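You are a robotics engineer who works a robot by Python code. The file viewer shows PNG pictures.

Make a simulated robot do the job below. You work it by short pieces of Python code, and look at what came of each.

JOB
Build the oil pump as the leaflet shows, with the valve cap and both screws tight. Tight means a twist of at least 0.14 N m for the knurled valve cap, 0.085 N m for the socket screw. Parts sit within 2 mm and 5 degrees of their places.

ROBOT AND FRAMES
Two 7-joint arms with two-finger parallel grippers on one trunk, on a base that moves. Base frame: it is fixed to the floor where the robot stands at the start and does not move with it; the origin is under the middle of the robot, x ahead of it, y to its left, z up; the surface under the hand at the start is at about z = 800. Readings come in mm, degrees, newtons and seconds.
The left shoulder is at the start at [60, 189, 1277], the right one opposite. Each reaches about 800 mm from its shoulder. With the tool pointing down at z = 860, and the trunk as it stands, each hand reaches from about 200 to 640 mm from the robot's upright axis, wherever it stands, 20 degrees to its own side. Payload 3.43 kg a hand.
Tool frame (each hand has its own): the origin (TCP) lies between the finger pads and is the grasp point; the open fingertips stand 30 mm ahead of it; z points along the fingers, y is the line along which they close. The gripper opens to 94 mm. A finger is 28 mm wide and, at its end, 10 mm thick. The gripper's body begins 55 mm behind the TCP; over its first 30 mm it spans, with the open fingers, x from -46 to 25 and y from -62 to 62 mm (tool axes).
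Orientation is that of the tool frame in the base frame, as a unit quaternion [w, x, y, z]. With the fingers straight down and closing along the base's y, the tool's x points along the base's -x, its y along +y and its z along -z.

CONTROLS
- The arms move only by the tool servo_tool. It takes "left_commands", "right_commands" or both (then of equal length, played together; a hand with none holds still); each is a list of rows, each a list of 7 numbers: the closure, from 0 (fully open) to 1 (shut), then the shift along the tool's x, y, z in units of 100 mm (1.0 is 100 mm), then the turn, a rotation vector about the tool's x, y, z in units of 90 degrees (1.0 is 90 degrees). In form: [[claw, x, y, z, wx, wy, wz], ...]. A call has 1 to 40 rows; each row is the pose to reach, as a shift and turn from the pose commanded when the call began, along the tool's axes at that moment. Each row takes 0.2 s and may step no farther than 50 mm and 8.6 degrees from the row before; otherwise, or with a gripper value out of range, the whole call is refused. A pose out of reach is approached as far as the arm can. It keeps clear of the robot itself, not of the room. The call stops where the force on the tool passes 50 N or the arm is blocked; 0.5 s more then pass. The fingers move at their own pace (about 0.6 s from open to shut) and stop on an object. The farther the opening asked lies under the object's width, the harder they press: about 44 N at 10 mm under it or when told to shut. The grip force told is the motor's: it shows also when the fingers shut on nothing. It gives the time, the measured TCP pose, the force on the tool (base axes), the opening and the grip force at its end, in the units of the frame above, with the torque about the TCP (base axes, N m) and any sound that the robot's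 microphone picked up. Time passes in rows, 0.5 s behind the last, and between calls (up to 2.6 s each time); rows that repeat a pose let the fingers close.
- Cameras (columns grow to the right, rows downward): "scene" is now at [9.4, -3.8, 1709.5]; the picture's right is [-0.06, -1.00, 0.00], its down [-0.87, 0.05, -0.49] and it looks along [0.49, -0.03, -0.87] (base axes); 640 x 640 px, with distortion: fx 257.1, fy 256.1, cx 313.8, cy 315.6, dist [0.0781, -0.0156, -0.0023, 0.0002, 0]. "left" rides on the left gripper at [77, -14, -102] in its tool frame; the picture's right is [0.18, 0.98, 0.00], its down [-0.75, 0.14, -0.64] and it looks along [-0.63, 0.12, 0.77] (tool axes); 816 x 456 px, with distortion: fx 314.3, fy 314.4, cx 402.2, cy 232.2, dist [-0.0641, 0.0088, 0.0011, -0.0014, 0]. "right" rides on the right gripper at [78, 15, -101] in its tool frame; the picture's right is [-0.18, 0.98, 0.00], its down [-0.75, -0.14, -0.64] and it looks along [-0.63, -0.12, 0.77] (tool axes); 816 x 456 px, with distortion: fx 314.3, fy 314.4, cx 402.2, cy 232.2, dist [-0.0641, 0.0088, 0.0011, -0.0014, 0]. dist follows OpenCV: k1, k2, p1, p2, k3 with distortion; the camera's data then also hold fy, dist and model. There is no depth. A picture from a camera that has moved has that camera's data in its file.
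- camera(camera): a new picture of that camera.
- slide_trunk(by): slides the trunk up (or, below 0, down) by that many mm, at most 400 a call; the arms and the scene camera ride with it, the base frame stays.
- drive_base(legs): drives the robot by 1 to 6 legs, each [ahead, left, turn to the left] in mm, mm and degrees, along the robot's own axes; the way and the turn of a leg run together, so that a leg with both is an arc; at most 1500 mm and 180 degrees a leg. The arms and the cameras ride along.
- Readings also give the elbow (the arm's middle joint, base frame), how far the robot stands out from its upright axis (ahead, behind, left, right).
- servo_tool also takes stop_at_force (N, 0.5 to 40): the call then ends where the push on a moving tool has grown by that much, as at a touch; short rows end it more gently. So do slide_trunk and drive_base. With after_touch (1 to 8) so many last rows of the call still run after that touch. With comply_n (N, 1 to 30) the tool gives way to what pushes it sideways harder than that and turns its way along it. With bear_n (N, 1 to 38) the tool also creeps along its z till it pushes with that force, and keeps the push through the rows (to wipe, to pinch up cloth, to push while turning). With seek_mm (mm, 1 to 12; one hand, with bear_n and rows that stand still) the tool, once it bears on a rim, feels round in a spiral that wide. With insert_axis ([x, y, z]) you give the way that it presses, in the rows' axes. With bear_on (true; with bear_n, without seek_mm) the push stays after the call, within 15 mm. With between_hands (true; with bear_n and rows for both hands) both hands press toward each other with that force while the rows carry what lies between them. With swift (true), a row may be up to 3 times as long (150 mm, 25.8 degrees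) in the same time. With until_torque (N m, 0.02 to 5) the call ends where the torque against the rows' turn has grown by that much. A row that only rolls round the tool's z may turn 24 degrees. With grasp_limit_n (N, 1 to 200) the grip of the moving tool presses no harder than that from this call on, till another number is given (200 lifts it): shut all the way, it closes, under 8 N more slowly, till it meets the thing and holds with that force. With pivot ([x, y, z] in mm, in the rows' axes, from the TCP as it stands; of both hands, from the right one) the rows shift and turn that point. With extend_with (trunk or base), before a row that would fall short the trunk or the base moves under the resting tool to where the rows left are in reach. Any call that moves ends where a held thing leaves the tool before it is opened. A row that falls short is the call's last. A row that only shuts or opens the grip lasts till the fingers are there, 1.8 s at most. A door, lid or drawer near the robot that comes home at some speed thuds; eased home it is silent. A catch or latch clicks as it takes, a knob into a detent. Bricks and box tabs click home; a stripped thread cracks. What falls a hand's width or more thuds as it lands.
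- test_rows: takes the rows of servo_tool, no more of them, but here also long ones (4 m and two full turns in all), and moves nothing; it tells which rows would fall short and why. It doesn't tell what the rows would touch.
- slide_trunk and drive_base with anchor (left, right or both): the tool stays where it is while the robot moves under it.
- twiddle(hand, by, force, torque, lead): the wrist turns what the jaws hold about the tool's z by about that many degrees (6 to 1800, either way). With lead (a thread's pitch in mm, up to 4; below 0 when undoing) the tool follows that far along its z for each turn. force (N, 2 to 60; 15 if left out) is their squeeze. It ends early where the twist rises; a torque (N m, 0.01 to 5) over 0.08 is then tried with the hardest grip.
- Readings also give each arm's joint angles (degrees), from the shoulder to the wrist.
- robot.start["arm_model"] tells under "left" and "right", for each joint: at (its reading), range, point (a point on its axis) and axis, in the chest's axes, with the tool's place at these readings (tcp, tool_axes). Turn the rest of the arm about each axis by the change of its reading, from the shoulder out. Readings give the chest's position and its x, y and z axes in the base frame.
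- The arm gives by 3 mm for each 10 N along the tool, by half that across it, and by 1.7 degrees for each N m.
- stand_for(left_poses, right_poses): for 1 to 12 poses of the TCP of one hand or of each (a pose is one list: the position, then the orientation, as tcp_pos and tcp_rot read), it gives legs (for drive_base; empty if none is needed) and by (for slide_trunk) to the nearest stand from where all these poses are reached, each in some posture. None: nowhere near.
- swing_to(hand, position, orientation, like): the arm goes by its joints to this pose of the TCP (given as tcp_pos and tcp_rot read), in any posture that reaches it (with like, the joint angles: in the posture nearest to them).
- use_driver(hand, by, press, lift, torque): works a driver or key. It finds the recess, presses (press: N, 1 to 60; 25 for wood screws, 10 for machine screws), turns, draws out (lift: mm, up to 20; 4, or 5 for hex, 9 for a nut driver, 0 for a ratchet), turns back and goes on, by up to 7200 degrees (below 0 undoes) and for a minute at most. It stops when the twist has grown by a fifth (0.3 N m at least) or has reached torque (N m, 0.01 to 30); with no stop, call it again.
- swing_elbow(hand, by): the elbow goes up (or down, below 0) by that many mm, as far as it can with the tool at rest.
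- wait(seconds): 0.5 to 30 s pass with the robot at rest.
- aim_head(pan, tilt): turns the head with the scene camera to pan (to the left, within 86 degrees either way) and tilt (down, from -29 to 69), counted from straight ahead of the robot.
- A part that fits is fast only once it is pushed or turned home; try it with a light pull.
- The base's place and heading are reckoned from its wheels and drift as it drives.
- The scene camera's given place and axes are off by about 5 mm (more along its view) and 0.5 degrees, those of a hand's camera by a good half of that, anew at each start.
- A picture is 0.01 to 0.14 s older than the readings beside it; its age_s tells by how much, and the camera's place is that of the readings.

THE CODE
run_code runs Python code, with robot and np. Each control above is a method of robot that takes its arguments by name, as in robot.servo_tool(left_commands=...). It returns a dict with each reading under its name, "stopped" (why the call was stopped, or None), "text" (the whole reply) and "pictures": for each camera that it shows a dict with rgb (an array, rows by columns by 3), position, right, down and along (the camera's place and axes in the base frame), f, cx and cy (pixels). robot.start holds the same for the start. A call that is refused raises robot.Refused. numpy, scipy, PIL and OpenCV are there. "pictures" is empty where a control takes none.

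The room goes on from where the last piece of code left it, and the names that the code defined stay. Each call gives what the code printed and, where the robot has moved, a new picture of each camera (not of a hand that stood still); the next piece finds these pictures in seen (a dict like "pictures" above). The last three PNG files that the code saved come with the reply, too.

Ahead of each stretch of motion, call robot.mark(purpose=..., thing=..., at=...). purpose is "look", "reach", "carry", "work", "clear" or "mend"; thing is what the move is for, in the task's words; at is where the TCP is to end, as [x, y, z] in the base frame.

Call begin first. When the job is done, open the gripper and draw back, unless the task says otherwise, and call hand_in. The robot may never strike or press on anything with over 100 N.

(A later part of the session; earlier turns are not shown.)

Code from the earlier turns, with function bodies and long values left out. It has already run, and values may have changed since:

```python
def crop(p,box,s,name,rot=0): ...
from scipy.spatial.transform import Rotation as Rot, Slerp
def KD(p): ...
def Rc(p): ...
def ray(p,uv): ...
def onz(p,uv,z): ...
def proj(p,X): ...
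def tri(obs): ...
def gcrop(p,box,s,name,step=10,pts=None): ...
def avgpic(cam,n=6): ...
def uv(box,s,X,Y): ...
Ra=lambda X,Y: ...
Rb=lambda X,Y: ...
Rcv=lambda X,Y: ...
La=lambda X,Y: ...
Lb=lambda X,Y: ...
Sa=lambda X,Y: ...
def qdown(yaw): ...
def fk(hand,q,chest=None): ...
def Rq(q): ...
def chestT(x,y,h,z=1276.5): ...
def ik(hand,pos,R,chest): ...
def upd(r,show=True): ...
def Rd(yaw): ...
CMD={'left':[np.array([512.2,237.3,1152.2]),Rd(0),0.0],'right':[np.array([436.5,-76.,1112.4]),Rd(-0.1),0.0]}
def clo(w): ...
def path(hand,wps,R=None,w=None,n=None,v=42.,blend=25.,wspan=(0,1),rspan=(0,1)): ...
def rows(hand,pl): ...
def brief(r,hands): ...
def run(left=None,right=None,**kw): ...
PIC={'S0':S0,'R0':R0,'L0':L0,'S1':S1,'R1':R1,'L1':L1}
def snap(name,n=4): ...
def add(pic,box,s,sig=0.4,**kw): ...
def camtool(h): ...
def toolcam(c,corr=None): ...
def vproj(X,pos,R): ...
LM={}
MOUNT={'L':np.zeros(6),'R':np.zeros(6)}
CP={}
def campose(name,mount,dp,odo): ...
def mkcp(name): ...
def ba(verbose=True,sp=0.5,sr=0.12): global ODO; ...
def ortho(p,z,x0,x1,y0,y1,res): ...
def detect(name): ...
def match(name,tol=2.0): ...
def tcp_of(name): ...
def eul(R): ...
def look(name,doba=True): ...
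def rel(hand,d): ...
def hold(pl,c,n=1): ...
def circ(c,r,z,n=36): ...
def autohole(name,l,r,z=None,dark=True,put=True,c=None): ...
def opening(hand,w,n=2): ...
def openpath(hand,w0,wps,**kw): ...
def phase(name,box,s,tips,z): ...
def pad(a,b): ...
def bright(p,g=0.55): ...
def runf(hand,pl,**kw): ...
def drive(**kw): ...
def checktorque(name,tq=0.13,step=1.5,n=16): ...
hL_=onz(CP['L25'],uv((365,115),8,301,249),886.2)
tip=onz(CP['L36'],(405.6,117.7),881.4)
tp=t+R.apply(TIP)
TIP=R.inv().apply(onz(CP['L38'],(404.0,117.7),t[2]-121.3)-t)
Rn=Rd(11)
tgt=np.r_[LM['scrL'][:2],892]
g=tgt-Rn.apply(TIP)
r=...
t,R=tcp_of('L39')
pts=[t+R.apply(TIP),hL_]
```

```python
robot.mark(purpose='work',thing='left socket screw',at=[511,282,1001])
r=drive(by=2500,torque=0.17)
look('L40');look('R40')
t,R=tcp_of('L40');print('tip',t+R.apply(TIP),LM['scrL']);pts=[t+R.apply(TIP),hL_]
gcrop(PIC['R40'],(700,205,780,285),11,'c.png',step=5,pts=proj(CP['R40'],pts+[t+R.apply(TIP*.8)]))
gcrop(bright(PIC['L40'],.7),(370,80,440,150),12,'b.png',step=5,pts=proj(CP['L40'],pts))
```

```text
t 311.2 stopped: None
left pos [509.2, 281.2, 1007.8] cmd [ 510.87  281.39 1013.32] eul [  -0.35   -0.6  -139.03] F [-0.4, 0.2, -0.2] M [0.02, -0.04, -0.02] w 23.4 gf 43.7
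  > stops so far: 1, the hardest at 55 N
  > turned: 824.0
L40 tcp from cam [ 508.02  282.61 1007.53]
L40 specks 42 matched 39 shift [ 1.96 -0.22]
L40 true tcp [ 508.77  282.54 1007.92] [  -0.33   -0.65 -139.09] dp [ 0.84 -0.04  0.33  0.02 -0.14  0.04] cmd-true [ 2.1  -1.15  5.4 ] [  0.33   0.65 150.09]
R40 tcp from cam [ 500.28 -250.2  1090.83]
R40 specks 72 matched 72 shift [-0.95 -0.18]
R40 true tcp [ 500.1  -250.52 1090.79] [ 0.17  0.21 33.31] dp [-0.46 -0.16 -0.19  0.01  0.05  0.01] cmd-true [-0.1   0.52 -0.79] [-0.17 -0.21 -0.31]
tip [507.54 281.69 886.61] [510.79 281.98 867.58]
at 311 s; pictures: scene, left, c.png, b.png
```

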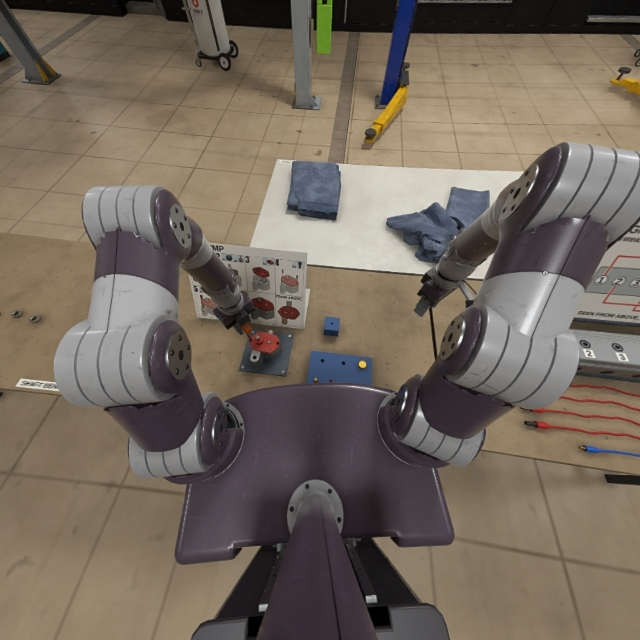

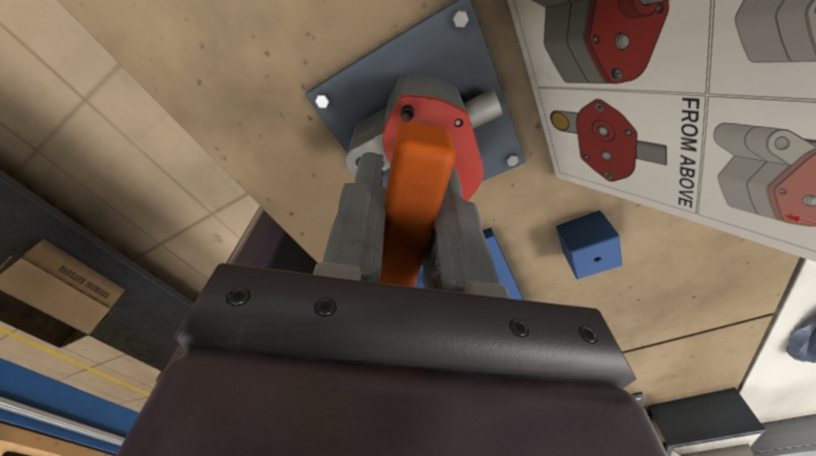

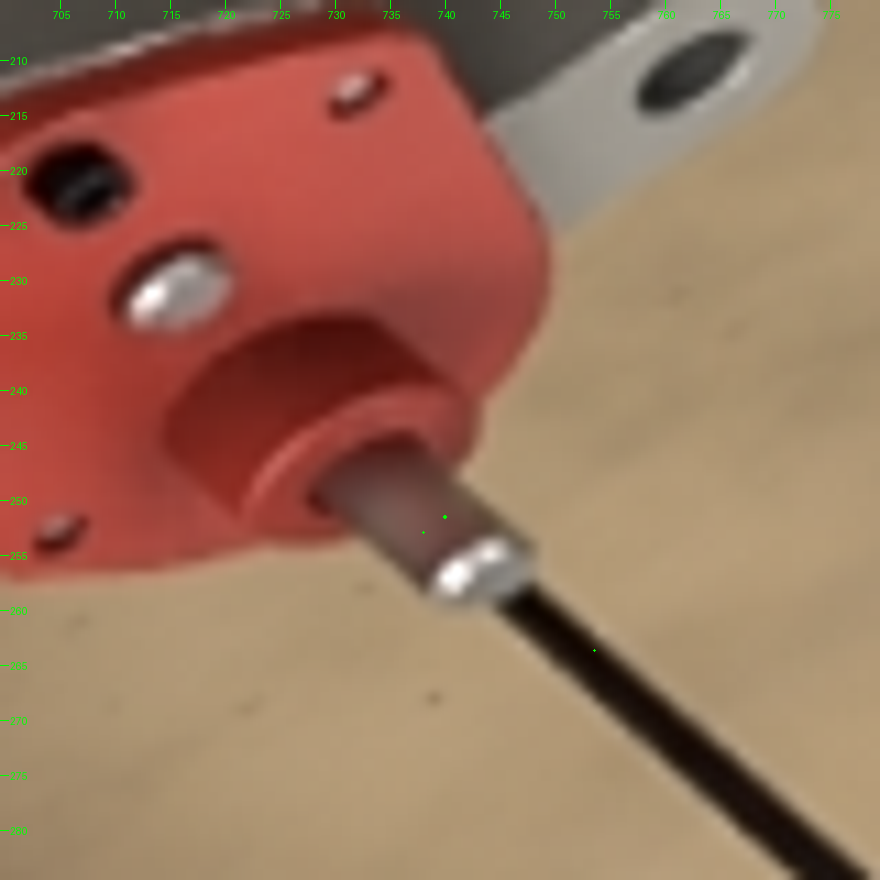

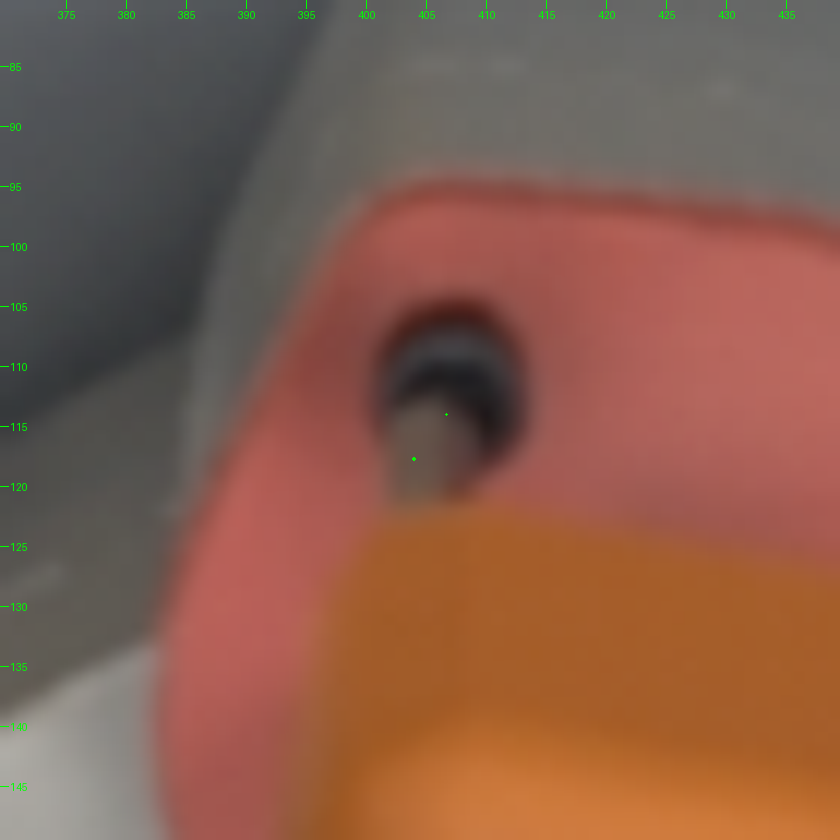

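```python
def headz(name,px,xy):
    o,d=ray(CP[name],px);s=((np.array(xy)-o[:2])@d[:2])/(d[:2]@d[:2]);return o+s*d
t,R=tcp_of('L40');print(headz('L40',(406.7,112.6),LM['scrL'][:2]))
TIP=R.inv().apply(onz(CP['L40'],(405.3,116.6),t[2]-121.0)-t);print(TIP,t+R.apply(TIP))
CMD['left']=[t.copy(),R,1.0];Rn=Rd(eul(R)[2]);g=np.r_[LM['scrL'][:2],888.8]-Rn.apply(TIP)
r=run(left=path('left',[g],R=Rn,n=2))
look('L41');t,R=tcp_of('L41');tp=t+R.apply(TIP);print('tip',tp,LM['scrL'])
gcrop(bright(PIC['L41'],.7),(370,80,440,150),12,'a.png',step=5,pts=proj(CP['L41'],[tp]))
if np.linalg.norm(tp[:2]-LM['scrL'][:2])<1.5:
    r=drive(by=1500,torque=0.17)
    look('L42')
    t,R=tcp_of('L42');print('tip',t+R.apply(TIP),LM['scrL']);pts=[t+R.apply(TIP),np.r_[LM['scrL'][:2],881.3]]
    gcrop(bright(PIC['L42'],.7),(370,80,440,150),12,'b.png',step=5,pts=proj(CP['L42'],pts))
```

```text
[510.45 282.25 882.44]
[  1.01   1.28 120.99] [508.88 281.87 886.92]
t 311.8 stopped: None
left pos [510.4, 281.0, 1008.9] cmd [ 509.19  282.29 1009.79] eul [  -0.12   -0.32 -139.04] F [-0.4, -0.2, 0.1] M [0.01, 0.01, 0.02] w 23.4 gf 44.4
  > left joints allow a turn about the tool's z of: [30.0, -310.0]
  > stops so far: 1, the hardest at 55 N
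L41 tcp from cam [ 511.06  282.73 1010.41]
L41 specks 44 matched 34 shift [ 0.56 -0.21]
L41 true tcp [ 510.68  282.5  1009.34] [  -0.04   -0.31 -139.1 ] dp [-0.42 -0.19 -1.07  0.   -0.05  0.04] cmd-true [-1.49 -0.21  0.45] [0.04 0.31 0.01]
tip [511.73 281.82 888.35] [510.82 281.99 867.57]
t 374.7 stopped: the bit has found no recess
left pos [512.6, 278.1, 1003.8] cmd [ 509.19  282.29 1009.79] eul [-0.2  -1.15 41.95] F [0.2, 0.7, -0.6] M [0.01, 0.02, -0.04] w 23.4 gf 44.4
  > left_mean force: [-0.26, 0.08, 2.94]
  > right_mean force: [0.03, -0.02, 0.01]
  > stops so far: 1, the hardest at 55 N
  > turned: 0.0
  > stopped: the bit has found no recess
L42 tcp from cam [ 513.16  278.98 1004.02]
L42 specks 37 matched 34 shift [-0.62 -0.63]
L42 true tcp [ 513.21  278.42 1004.16] [-0.31 -1.12 41.94] dp [-0.04 -0.37  0.21 -0.04  0.03  0.09] cmd-true [-4.02  3.86  5.63] [   0.31    1.12 -181.03]
tip [513.79 279.8  883.17] [510.81 282.01 867.57]
at 375 s; pictures: scene, left, a.png, b.png
```

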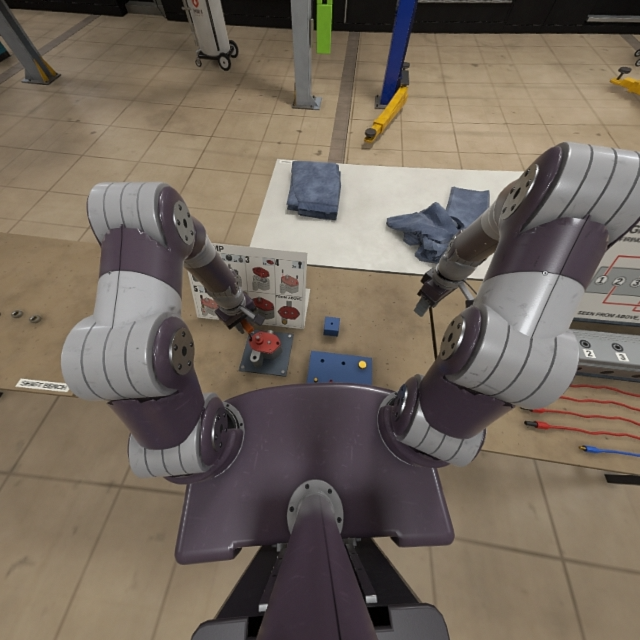

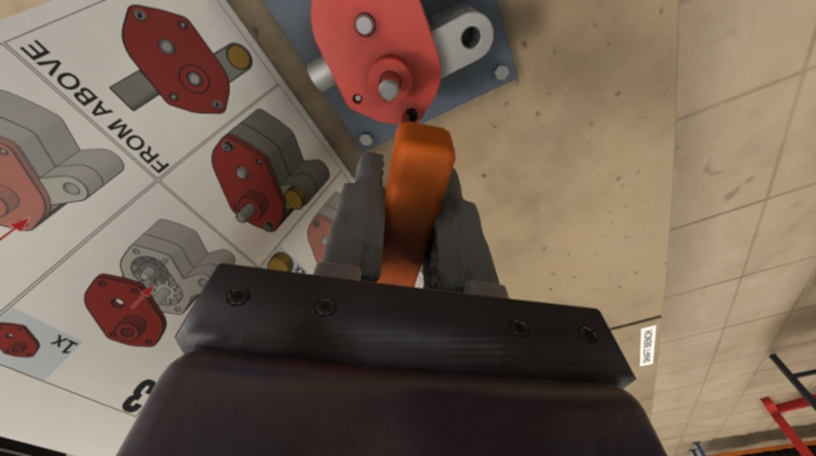

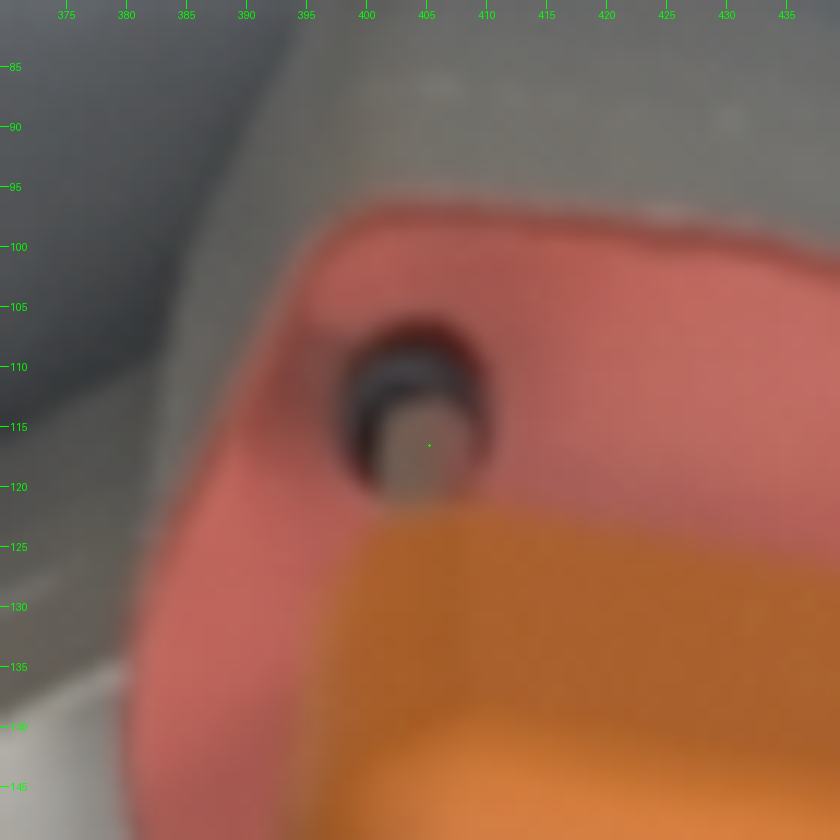

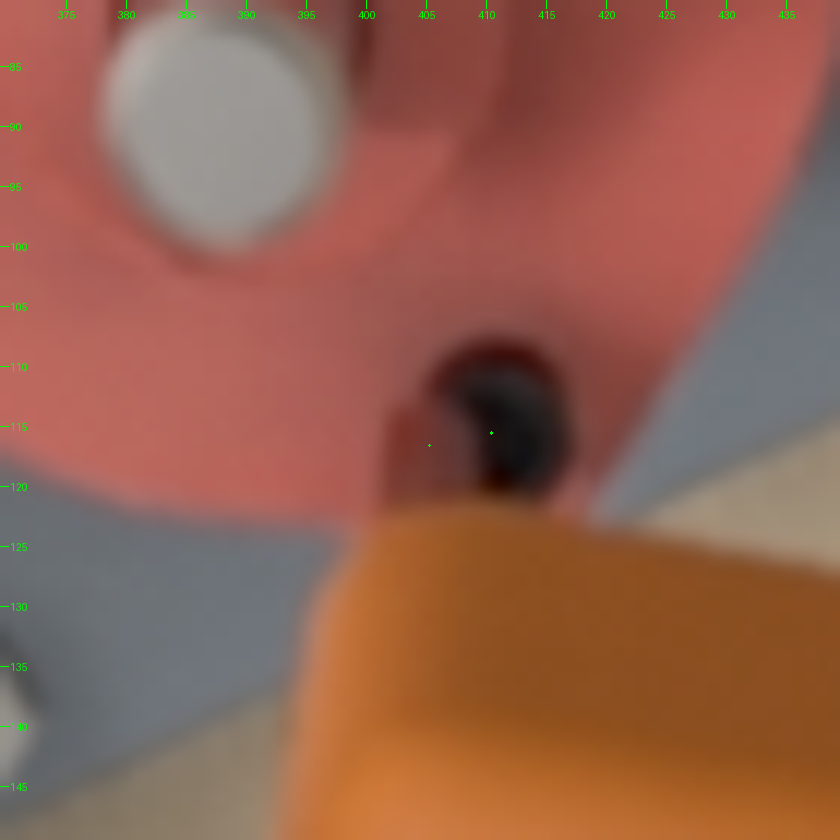

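```python
t,R=tcp_of('L42');print(headz('L42',(410.9,116.0),LM['scrL'][:2]))
CMD['left']=[t.copy(),R,1.0];Rn=Rd(42);g=np.r_[LM['scrL'][:2],888.0]-Rn.apply(TIP)
robot.mark(purpose='mend',thing='left socket screw',at=[float(x) for x in g])
r=run(left=path('left',[t+[0,0,4],g],R=Rn,n=3,blend=2,rspan=(0.2,1)))
look('L43');t,R=tcp_of('L43');tp=t+R.apply(TIP);print('tip',tp,LM['scrL'])
gcrop(bright(PIC['L43'],.7),(370,80,440,150),12,'a.png',step=5,pts=proj(CP['L43'],[tp]))
if np.linalg.norm(tp[:2]-LM['scrL'][:2])<1.3:
    robot.mark(purpose='work',thing='left socket screw',at=[511,282,1001])
    r=drive(by=1500,torque=0.17)
    look('L44')
    t,R=tcp_of('L44');print('tip',t+R.apply(TIP),LM['scrL']);pts=[t+R.apply(TIP),np.r_[LM['scrL'][:2],881.3]]
    gcrop(bright(PIC['L44'],.7),(370,80,440,150),12,'b.png',step=5,pts=proj(CP['L44'],pts))
```

```text
[510.56 282.18 882.14]
t 375.5 stopped: None
left pos [512.1, 281.7, 1009.0] cmd [ 512.42  281.73 1008.99] eul [-0.15 -0.07 41.84] F [-0.5, -0.1, -1.4] M [0.0, -0.02, 0.01] w 23.4 gf 44.2
  > left joints allow a turn about the tool's z of: [210.0, -130.0]
  > stops so far: 1, the hardest at 55 N
L43 tcp from cam [ 511.39  282.07 1009.85]
L43 specks 38 matched 34 shift [ 0.78 -1.14]
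L43 true tcp [ 511.88  281.44 1009.98] [-0.16 -0.14 41.88] dp [ 0.41 -0.74  0.03 -0.04 -0.03 -0.04] cmd-true [ 0.53  0.29 -0.99] [0.16 0.14 0.12]
tip [510.73 281.67 888.98] [510.77 282.04 867.59]
t 433.8 stopped: None
left pos [509.7, 282.6, 1007.5] cmd [ 512.42  281.73 1008.99] eul [   0.26   -1.79 -127.28] F [0.0, -0.8, -0.1] M [-0.01, 0.03, -0.01] w 23.4 gf 43.9
  > stops so far: 1, the hardest at 55 N
  > turned: 181.0
L44 tcp from cam [ 510.46  285.36 1007.32]
L44 specks 30 matched 23 shift [ 0.42 -0.87]
L44 true tcp [ 510.75  285.36 1008.02] [   0.27   -1.83 -127.29] dp [ 0.32  0.04  0.65 -0.1  -0.06  0.07] cmd-true [ 1.67 -3.62  0.97] [ -0.27   1.83 169.29]
tip [510.5  281.97 887.07] [510.75 282.04 867.58]
at 434 s; pictures: scene, left, a.png, b.png
```

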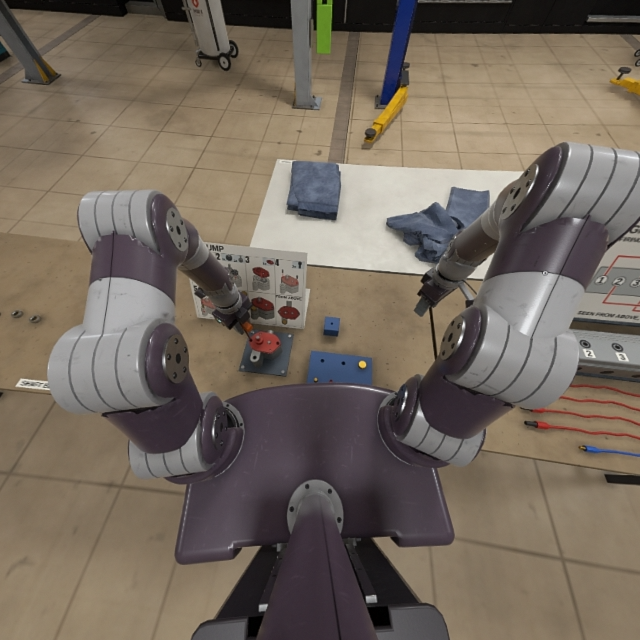

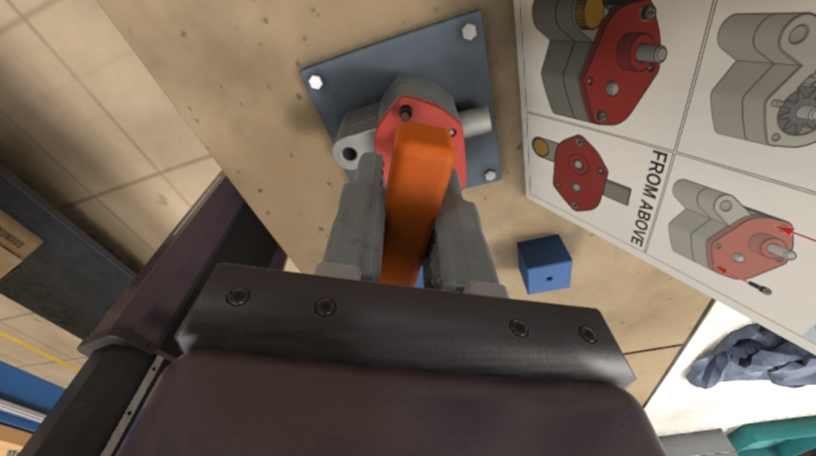

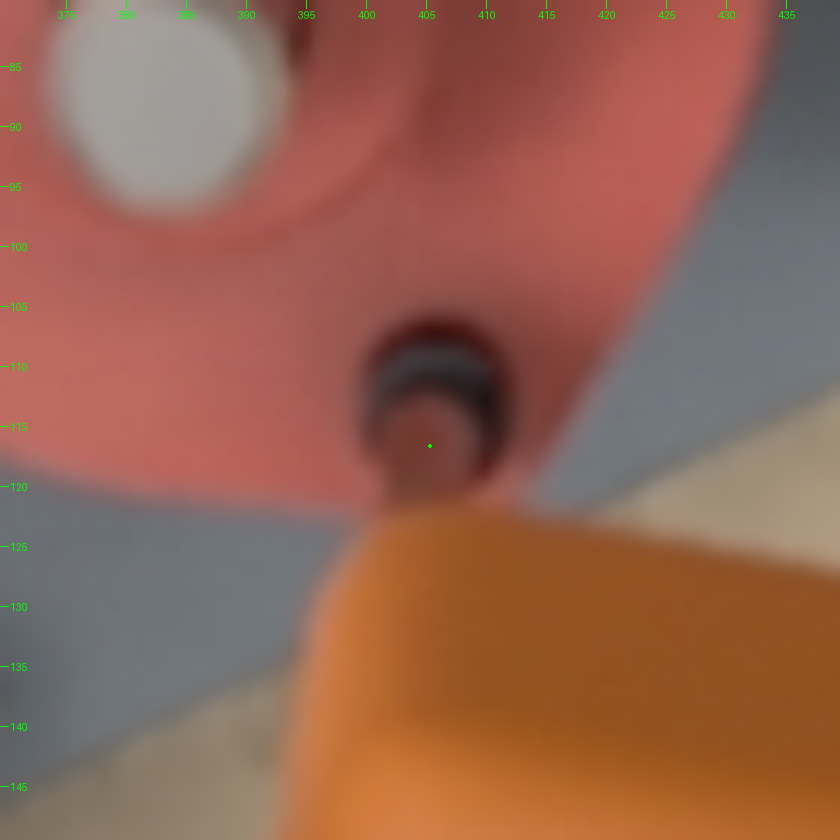

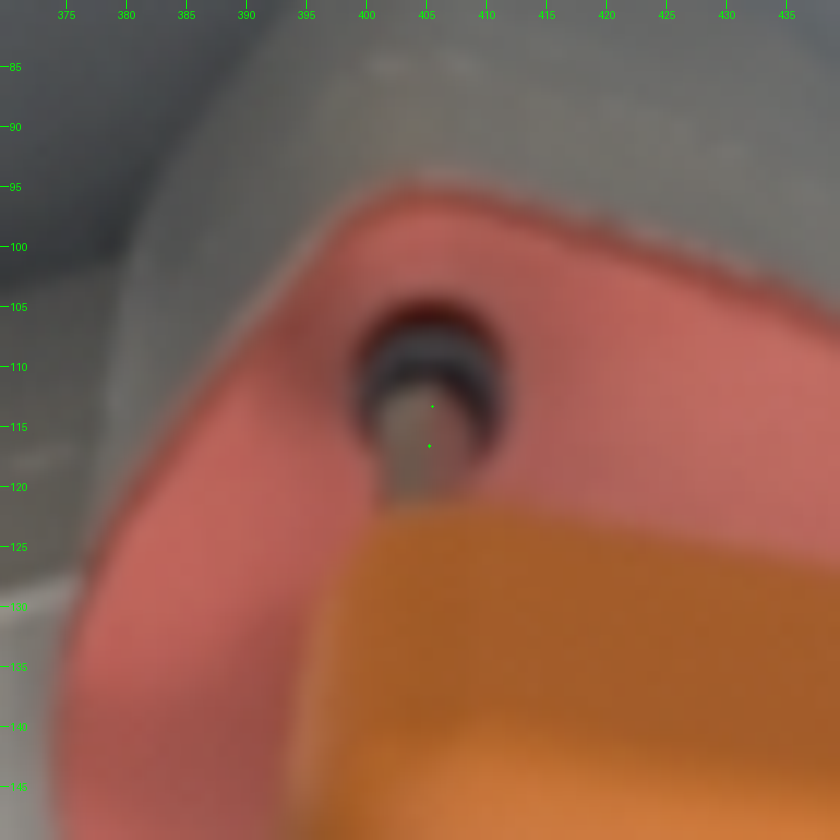

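```python
t,R=tcp_of('L44');print(headz('L44',(405.0,112.9),LM['scrL'][:2]))
tc=toolcam('L',MOUNT['L']);TIP=onz(tc,(404.9,115.4),121.0);print(TIP)
def keypose(yaw,tip):
    a=TIP-np.array([0,0,1.5]);a/=np.linalg.norm(a);rv=np.cross([0,0,1.],a)
    R=Rd(yaw)*Rot.from_rotvec(rv).inv();return np.array(tip)-R.apply(TIP),R
CMD['left']=[t.copy(),R,1.0]
y0=eul(R)[2];y1=y0+240;tip0=t+R.apply(TIP);tip1=np.r_[LM['scrL'][:2],885.3]
pl=[];n=29;R00=R*keypose(y0,tip0)[1].inv()
for i in range(1,n+1):
    s=i/n;p,Rr=keypose(y0+(y1-y0)*s,tip0);Rr=Rot.from_rotvec(R00.as_rotvec()*(1-s))*Rr
    pl.append((tip0+(tip1-tip0)*s-Rr.apply(TIP),Rr,1.0))
def rows(hand,pl):
    p0,R0_,c0=CMD[hand];out=[];prev=np.zeros(3)
    for p,R,c in pl:
        rv=(R0_.inv()*R).as_rotvec();a=np.linalg.norm(rv)
        if a>1e-6:
            alt=rv*(a-2*np.pi)/a
            if np.linalg.norm(alt-prev)<np.linalg.norm(rv-prev): rv=alt
        prev=rv
        out.append([float(c)]+list(map(float,R0_.inv().apply(p-p0)/100))+list(map(float,np.degrees(rv)/90)))
    return out
print(robot.test_rows(left_commands=rows('left',pl))['text'])
robot.mark(purpose='work',thing='left socket screw',at=[511,282,1001])
r=run(left=pl[1::2][:-1]+[pl[-2],pl[-1]],swift=True)
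look('L45');look('R45');t,R=tcp_of('L45');tp=t+R.apply(TIP);print('tip',tp,LM['scrL'])
gcrop(bright(PIC['L45'],.7),(380,95,430,135),18,'a.png',step=5,pts=proj(CP['L45'],[tp,np.r_[LM['scrL'][:2],882.5]]))
gcrop(PIC['R45'],(720,235,790,295),12,'c.png',step=5,pts=proj(CP['R45'],[t+R.apply(TIP*k) for k in(.8,.7,.6,.5)]))
```

```text
[510.39 282.21 880.4 ]
[  1.85   0.83 121.  ]
every row is in reach
t 437.3 stopped: None
left pos [510.5, 278.9, 1006.1] cmd [ 510.75  282.01 1006.32] eul [ -0.6   -0.95 112.75] F [-0.4, 0.2, -0.6] M [-0.01, 0.02, 0.01] w 23.4 gf 44.5
  > left joints allow a turn about the tool's z of: [290.0, -50.0]
  > stops so far: 1, the hardest at 55 N
L45 tcp from cam [ 509.55  279.47 1007.35]
L45 specks 37 matched 35 shift [1.79 0.08]
L45 true tcp [ 510.38  279.72 1006.81] [ -0.68  -0.94 112.7 ] dp [ 0.65  0.18 -0.51 -0.01 -0.1  -0.09] cmd-true [ 0.37  2.29 -0.49] [0.28 0.05 0.01]
R45 tcp from cam [ 500.42 -250.1  1090.54]
R45 specks 79 matched 79 shift [-0.82 -0.1 ]
R45 true tcp [ 500.42 -250.63 1090.51] [ 0.18  0.21 33.31] dp [-0.32 -0.19 -0.16  0.02  0.05  0.01] cmd-true [-0.42  0.63 -0.51] [-0.18 -0.21 -0.31]
tip [510.88 280.08 885.79] [510.71 282.03 867.63]
at 437 s; pictures: scene, left, a.png, c.png
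```

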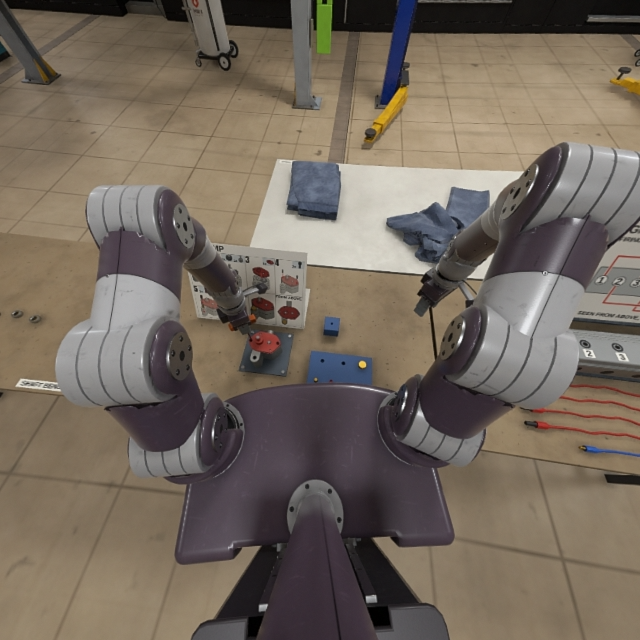

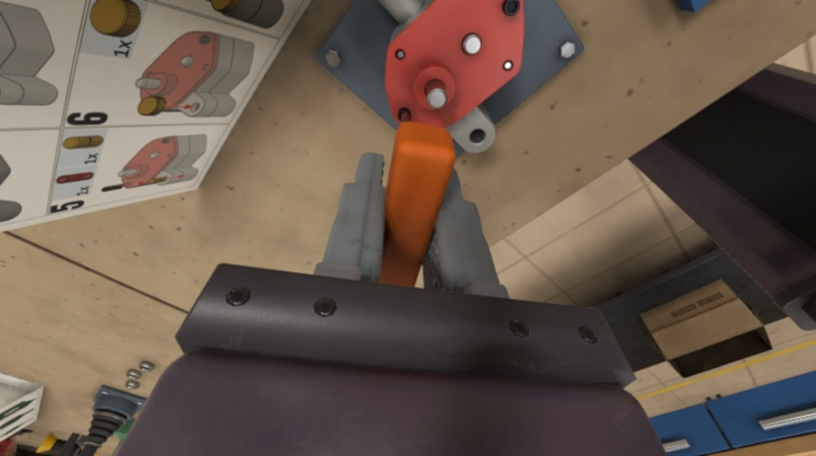

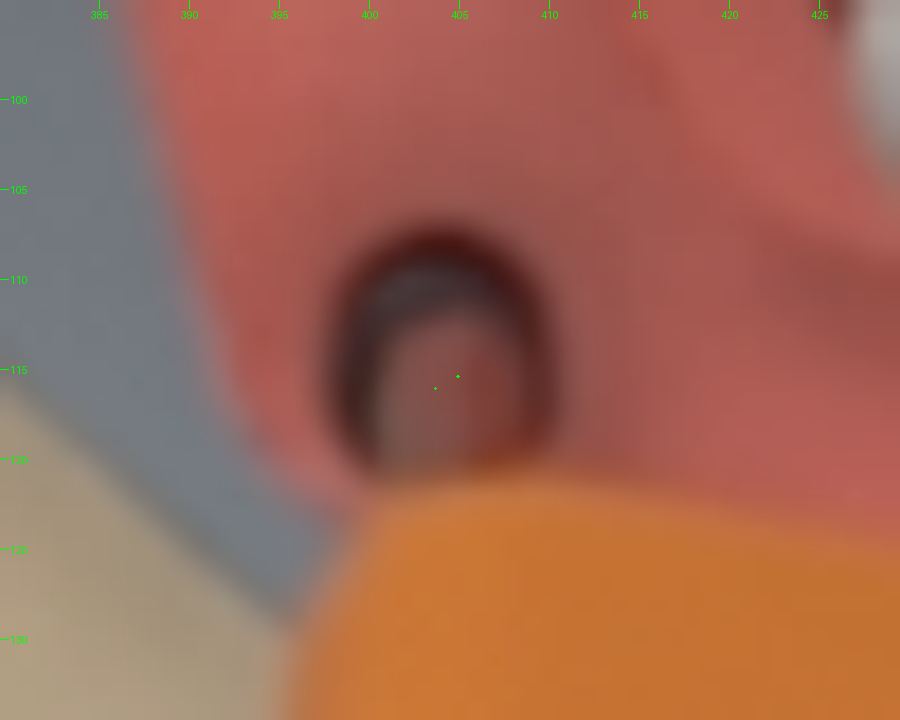

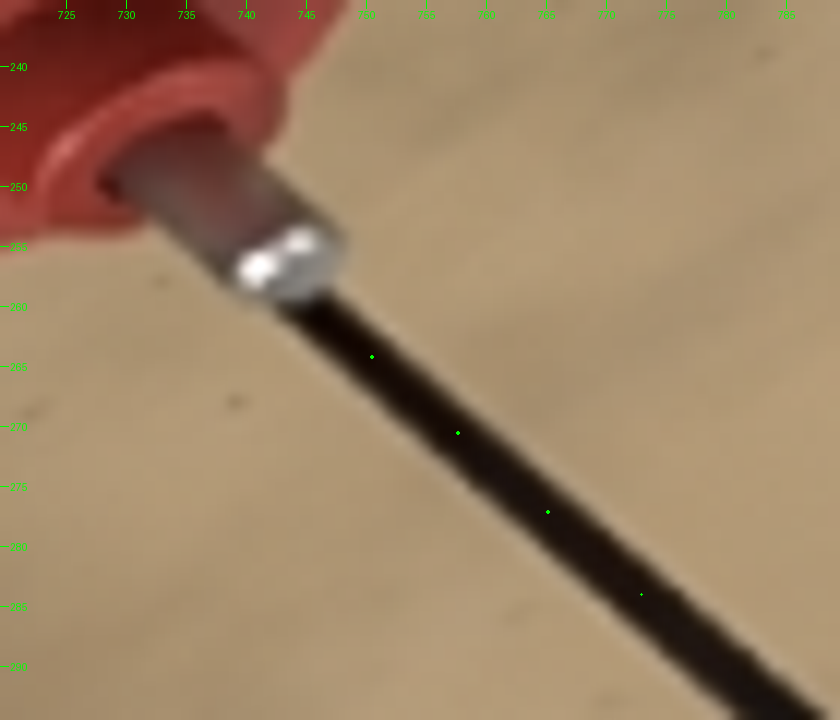

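```python
d=LM['scrL'][:2]-tp[:2]
p0,Rc_,_=CMD['left']
pl=[(p0+[d[0],d[1],z],Rc_,1.0) for z in(-0.3,-1.0,-2.5,-4.5,-6.5,-8.5)]
r=runf('left',pl,stop_at_force=5)
look('L46');t,R=tcp_of('L46');tp=t+R.apply(TIP);print('tip',tp,LM['scrL'])
gcrop(bright(PIC['L46'],.7),(380,95,430,135),18,'a.png',step=5,pts=proj(CP['L46'],[tp,np.r_[LM['scrL'][:2],882.5]]))
```

```text
t 439.0 stopped: stopped in row 6 (left hand): the force on the tool changed by as much as was asked; the commanded pose now lies on the row's line, as far along as the tool got
left pos [508.7, 281.1, 1002.4] cmd [ 510.83  282.92 1002.85] eul [ -0.6   -0.95 112.69] F [-0.7, -0.8, -1.3] M [0.01, -0.01, 0.0] w 23.4 gf 43.9
  > left joints allow a turn about the tool's z of: [290.0, -50.0]
  > stops so far: 1, the hardest at 55 N
  > stopped in row 6 (left hand): the force on the tool changed by as much as was asked; the commanded pose now lies on the row's line, as far along as the tool got
L46 tcp from cam [ 510.83  282.92 1002.85]
L46 specks 39 matched 37 shift [ 0.33 -0.41]
L46 true tcp [ 511.03  282.22 1002.87] [ -0.61  -0.9  112.69] dp [ 0.17 -0.62  0.09  0.03 -0.04  0.02] cmd-true [-0.45  1.74 -0.72] [0.21 0.02 0.02]
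tip [511.43 282.45 881.85] [510.69 282.07 867.65]
at 439 s; pictures: scene, left, a.png
```

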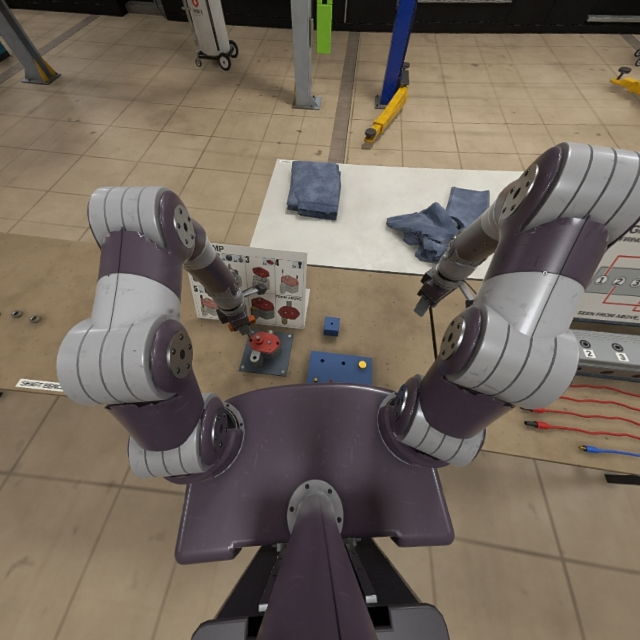

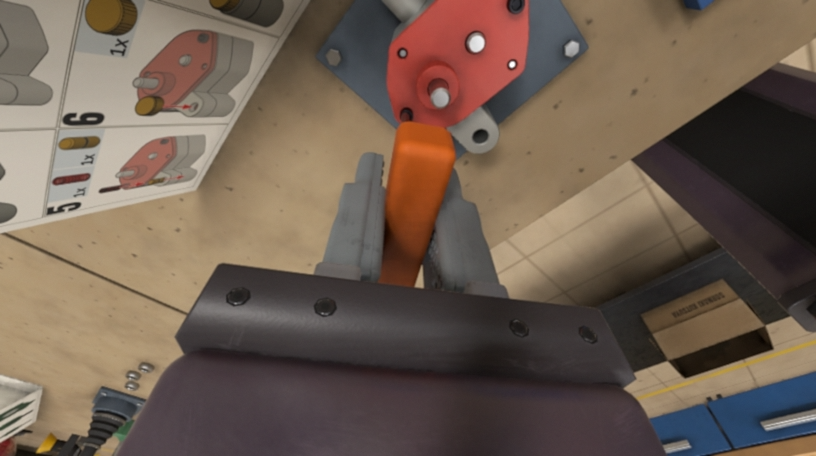

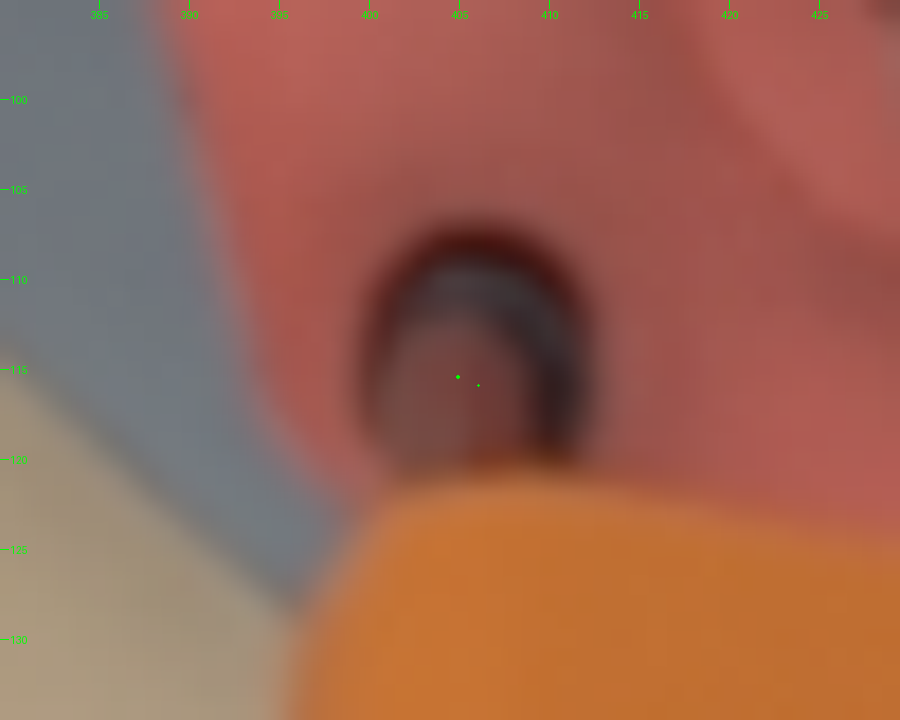

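```python
hc=onz(CP['L46'],(405.9,115.6),882.2);print(hc)
d=(LM['scrL'][:2]+hc[:2])/2-tp[:2];print(d)
p0,Rc_,_=CMD['left']
r=run(left=[(p0+[d[0],d[1],0.5],Rc_,1.0)])
look('L47');t,R=tcp_of('L47');tp=t+R.apply(TIP);print('tip',tp,LM['scrL'])
gcrop(bright(PIC['L47'],.7),(380,95,430,135),18,'a.png',step=5,pts=proj(CP['L47'],[tp,np.r_[LM['scrL'][:2],882.2]]))
def turnrows(angs,dzs,dxy=None):
    p0,Rc_,_=CMD['left'];c=p0+Rc_.apply(TIP);out=[]
    for i,(a,dz) in enumerate(zip(angs,dzs)):
        Z=Rot.from_euler('z',a,degrees=True);e=np.zeros(2) if dxy is None else dxy[i]
        out.append((c+Z.apply(p0-c)+[e[0],e[1],dz],Z*Rc_,1.0))
    return out
if np.linalg.norm(tp[:2]-LM['scrL'][:2])<0.5:
    r=run(left=turnrows([0,-2,-6,-12,-18,-24,-30,-36,-42,-48,-54,-60],[-1.5,-2.8,-3.3,-3.6,-3.8,-4,-4,-4,-4.2,-4.4,-4.6,-4.8]),until_torque=0.15)
    look('L48');t,R=tcp_of('L48');tp=t+R.apply(TIP);print('tip',tp,LM['scrL'])
    gcrop(bright(PIC['L48'],.7),(380,95,430,135),18,'b.png',step=5,pts=proj(CP['L48'],[tp,np.r_[LM['scrL'][:2],882.2]]))
```

```text
[510.87 282.05 882.2 ]
[-0.66 -0.39]
t 439.4 stopped: None
left pos [508.8, 281.6, 1002.0] cmd [ 509.93  283.57 1002.65] eul [ -0.67  -0.86 112.69] F [0.5, -0.9, -0.9] M [0.0, 0.03, -0.04] w 23.4 gf 44.0
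  > left joints allow a turn about the tool's z of: [290.0, -50.0]
  > stops so far: 1, the hardest at 55 N
L47 tcp from cam [ 510.49  281.6  1002.81]
L47 specks 38 matched 37 shift [-0.41  0.5 ]
L47 true tcp [ 510.14  281.94 1003.04] [ -0.67  -0.96 112.69] dp [-0.28  0.17  0.08  0.02  0.02 -0.06] cmd-true [-0.22  1.63 -0.38] [0.27 0.08 0.02]
tip [510.61 282.33 882.02] [510.7  282.07 867.64]
t 442.2 stopped: None
left pos [509.8, 282.5, 1000.4] cmd [509.9  283.58 997.85] eul [-0.77 -1.28 52.98] F [0.0, 1.7, 6.4] M [0.23, -0.04, 0.01] w 23.4 gf 43.8
  > left joints allow a turn about the tool's z of: [230.0, -110.0]
  > stops so far: 1, the hardest at 55 N
L48 tcp from cam [ 508.43  282.7  1002.67]
L48 specks 37 matched 34 shift [ 1.04 -1.74]
L48 true tcp [ 509.05  282.06 1002.01] [-0.93 -1.27 52.97] dp [ 0.38 -0.43 -0.61 -0.07 -0.09  0.01] cmd-true [ 0.85  1.52 -4.16] [ 0.53  0.38 -0.25]
tip [510.45 282.04 881.  ] [510.68 282.08 867.65]
at 442 s; pictures: scene, left, a.png, b.png
```

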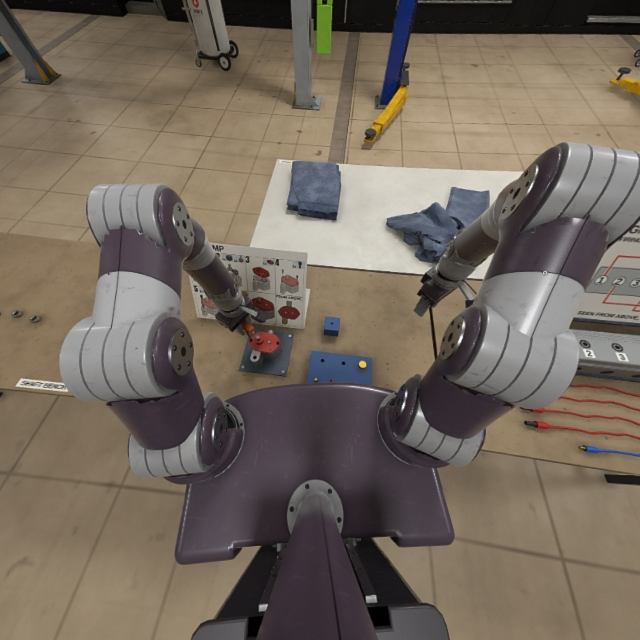

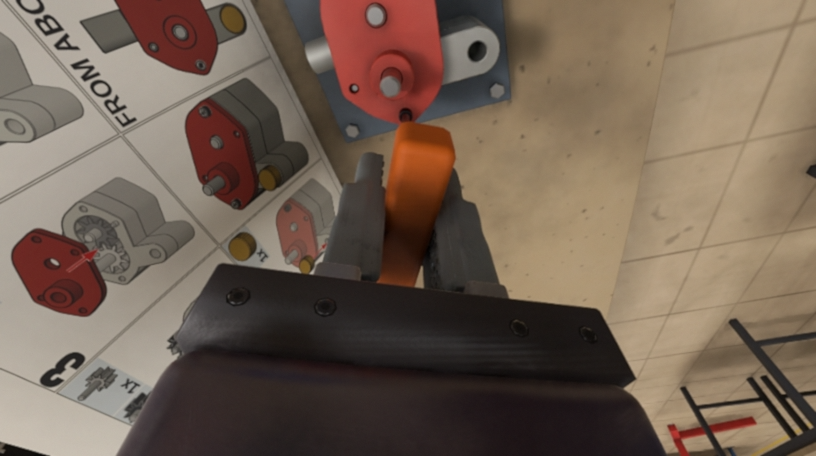

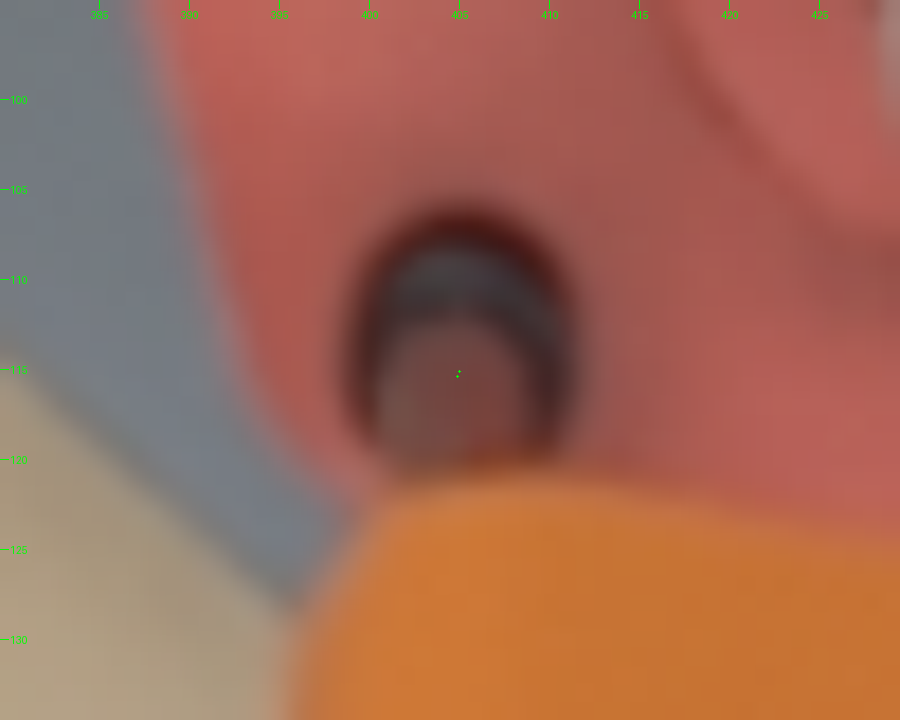

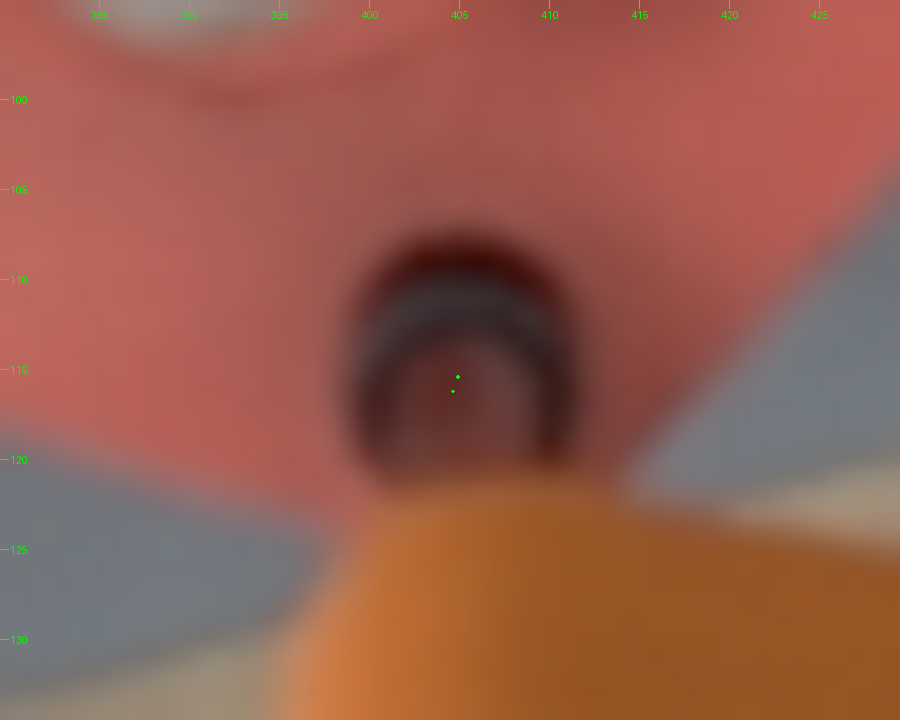

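```python
n=26
r=run(left=turnrows([-8.1*i for i in range(1,n+1)],[-min(0.8,0.2*i)-0.6*i/n for i in range(1,n+1)],[np.array([0,0.5])*min(1,i/4) for i in range(1,n+1)]),until_torque=0.15)
look('L49');t,R=tcp_of('L49');tp=t+R.apply(TIP);print('tip',tp,LM['scrL'])
gcrop(bright(PIC['L49'],.7),(380,95,430,135),18,'b.png',step=5,pts=proj(CP['L49'],[tp,np.r_[LM['scrL'][:2],881.6]]))
```

```text
t 447.8 stopped: None
left pos [510.8, 280.1, 997.2] cmd [509.95 284.1  996.45] eul [  -0.72   -0.68 -157.85] F [0.3, -0.2, 3.8] M [0.08, 0.01, 0.05] w 23.4 gf 44.2
  > left joints allow a turn about the tool's z of: [10.0, -330.0]
  > stops so far: 1, the hardest at 55 N
L49 tcp from cam [510.17 281.53 997.75]
L49 specks 66 matched 39 shift [-0.4 -0.8]
L49 true tcp [510.65 281.43 998.41] [  -0.85   -0.58 -157.84] dp [ 0.41 -0.37  0.82 -0.04  0.02  0.12] cmd-true [-0.7   2.66 -1.96] [ 0.45 -0.31 -0.05]
tip [510.87 282.57 877.4 ] [510.66 282.1  867.64]
at 448 s; pictures: scene, left, b.png
```

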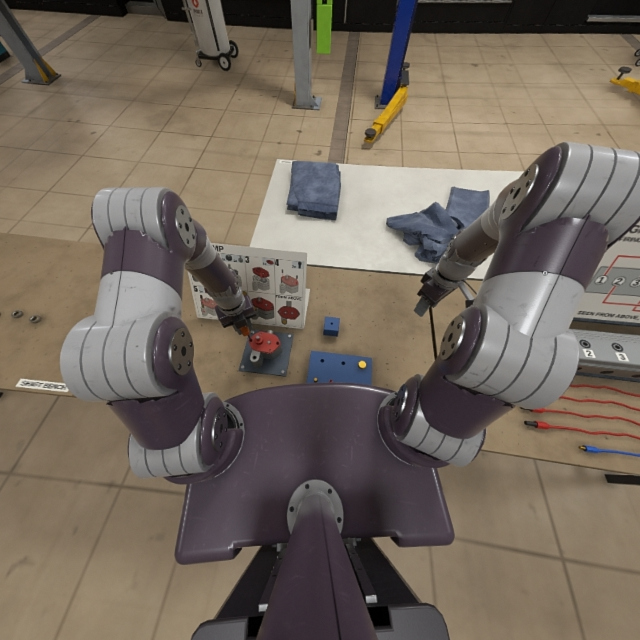

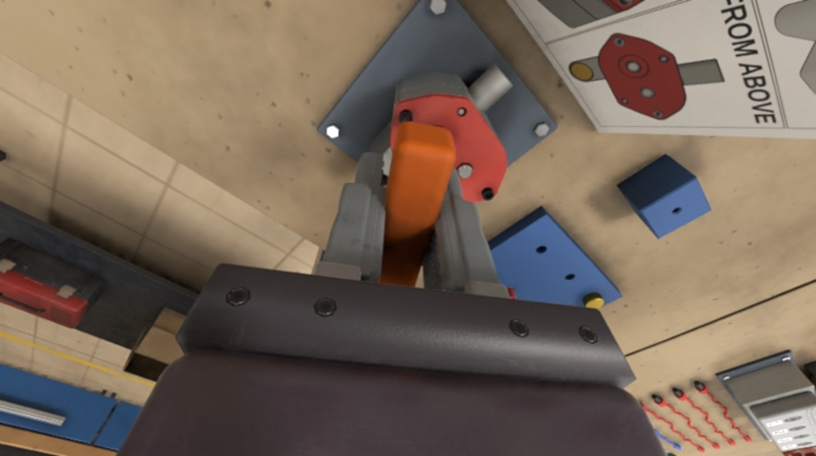

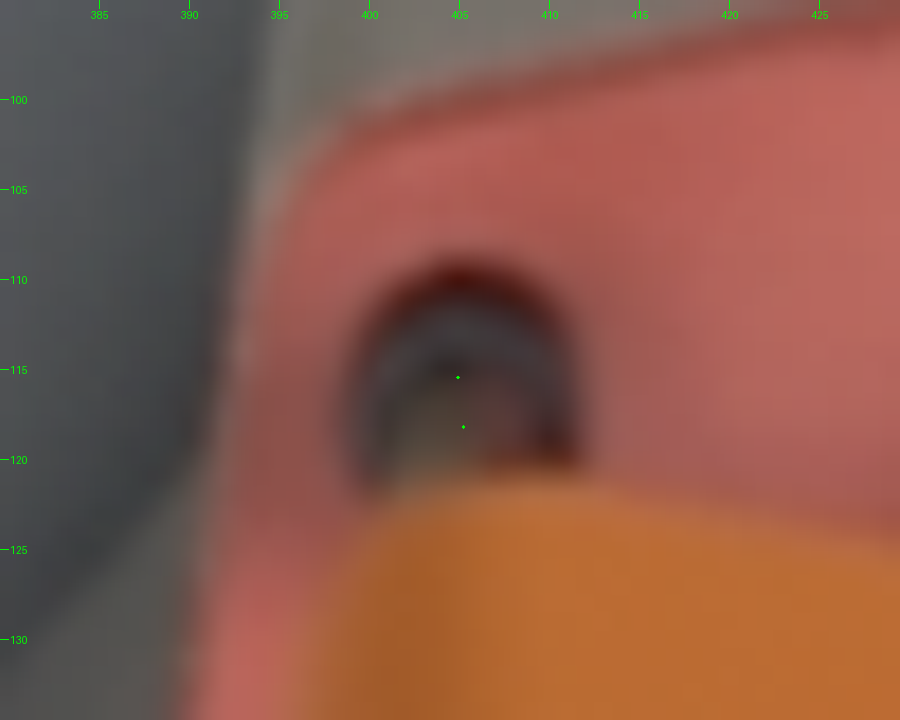

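```python
r=run(left=turnrows([2,4,4,4],[0.8,1.8,5.5,9.0]),stop_at_force=14)
assert not r['stopped']
s=np.linspace(0,1,15)[1:];s=0.5*s+0.5*s*s*(3-2*s)
r=run(left=turnrows(list(240*s),[0]*len(s)),swift=True)
look('L50');t,R=tcp_of('L50');tp=t+R.apply(TIP);print('tip',tp,LM['scrL'])
gcrop(bright(PIC['L50'],.7),(380,95,430,135),18,'b.png',step=5,pts=proj(CP['L50'],[tp,np.r_[LM['scrL'][:2],881.6]]))
```

```text
t 449.1 stopped: None
left pos [508.0, 280.9, 1006.7] cmd [ 509.95  284.1  1005.45] eul [  -0.55   -0.34 -153.54] F [-0.1, -0.3, -0.4] M [0.0, -0.03, 0.03] w 23.4 gf 44.2
  > left joints allow a turn about the tool's z of: [10.0, -320.0]
  > stops so far: 1, the hardest at 55 N
t 452.4 stopped: None
left pos [507.7, 280.9, 1006.6] cmd [ 509.91  284.07 1005.45] eul [-0.77 -1.32 86.52] F [1.0, 0.0, -0.7] M [-0.02, -0.03, -0.01] w 23.4 gf 44.5
  > left joints allow a turn about the tool's z of: [260.0, -80.0]
  > stops so far: 1, the hardest at 55 N
L50 tcp from cam [ 508.41  281.65 1006.42]
L50 specks 27 matched 25 shift [0.06 0.29]
L50 true tcp [ 509.11  281.62 1006.06] [-0.8  -1.25 86.42] dp [ 0.51  0.08 -0.26  0.03  0.09 -0.05] cmd-true [ 0.8   2.45 -0.61] [ 0.4   0.36 -0.3 ]
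tip [510.02 282.36 885.05] [510.64 282.09 867.65]
at 452 s; pictures: scene, left, b.png
```

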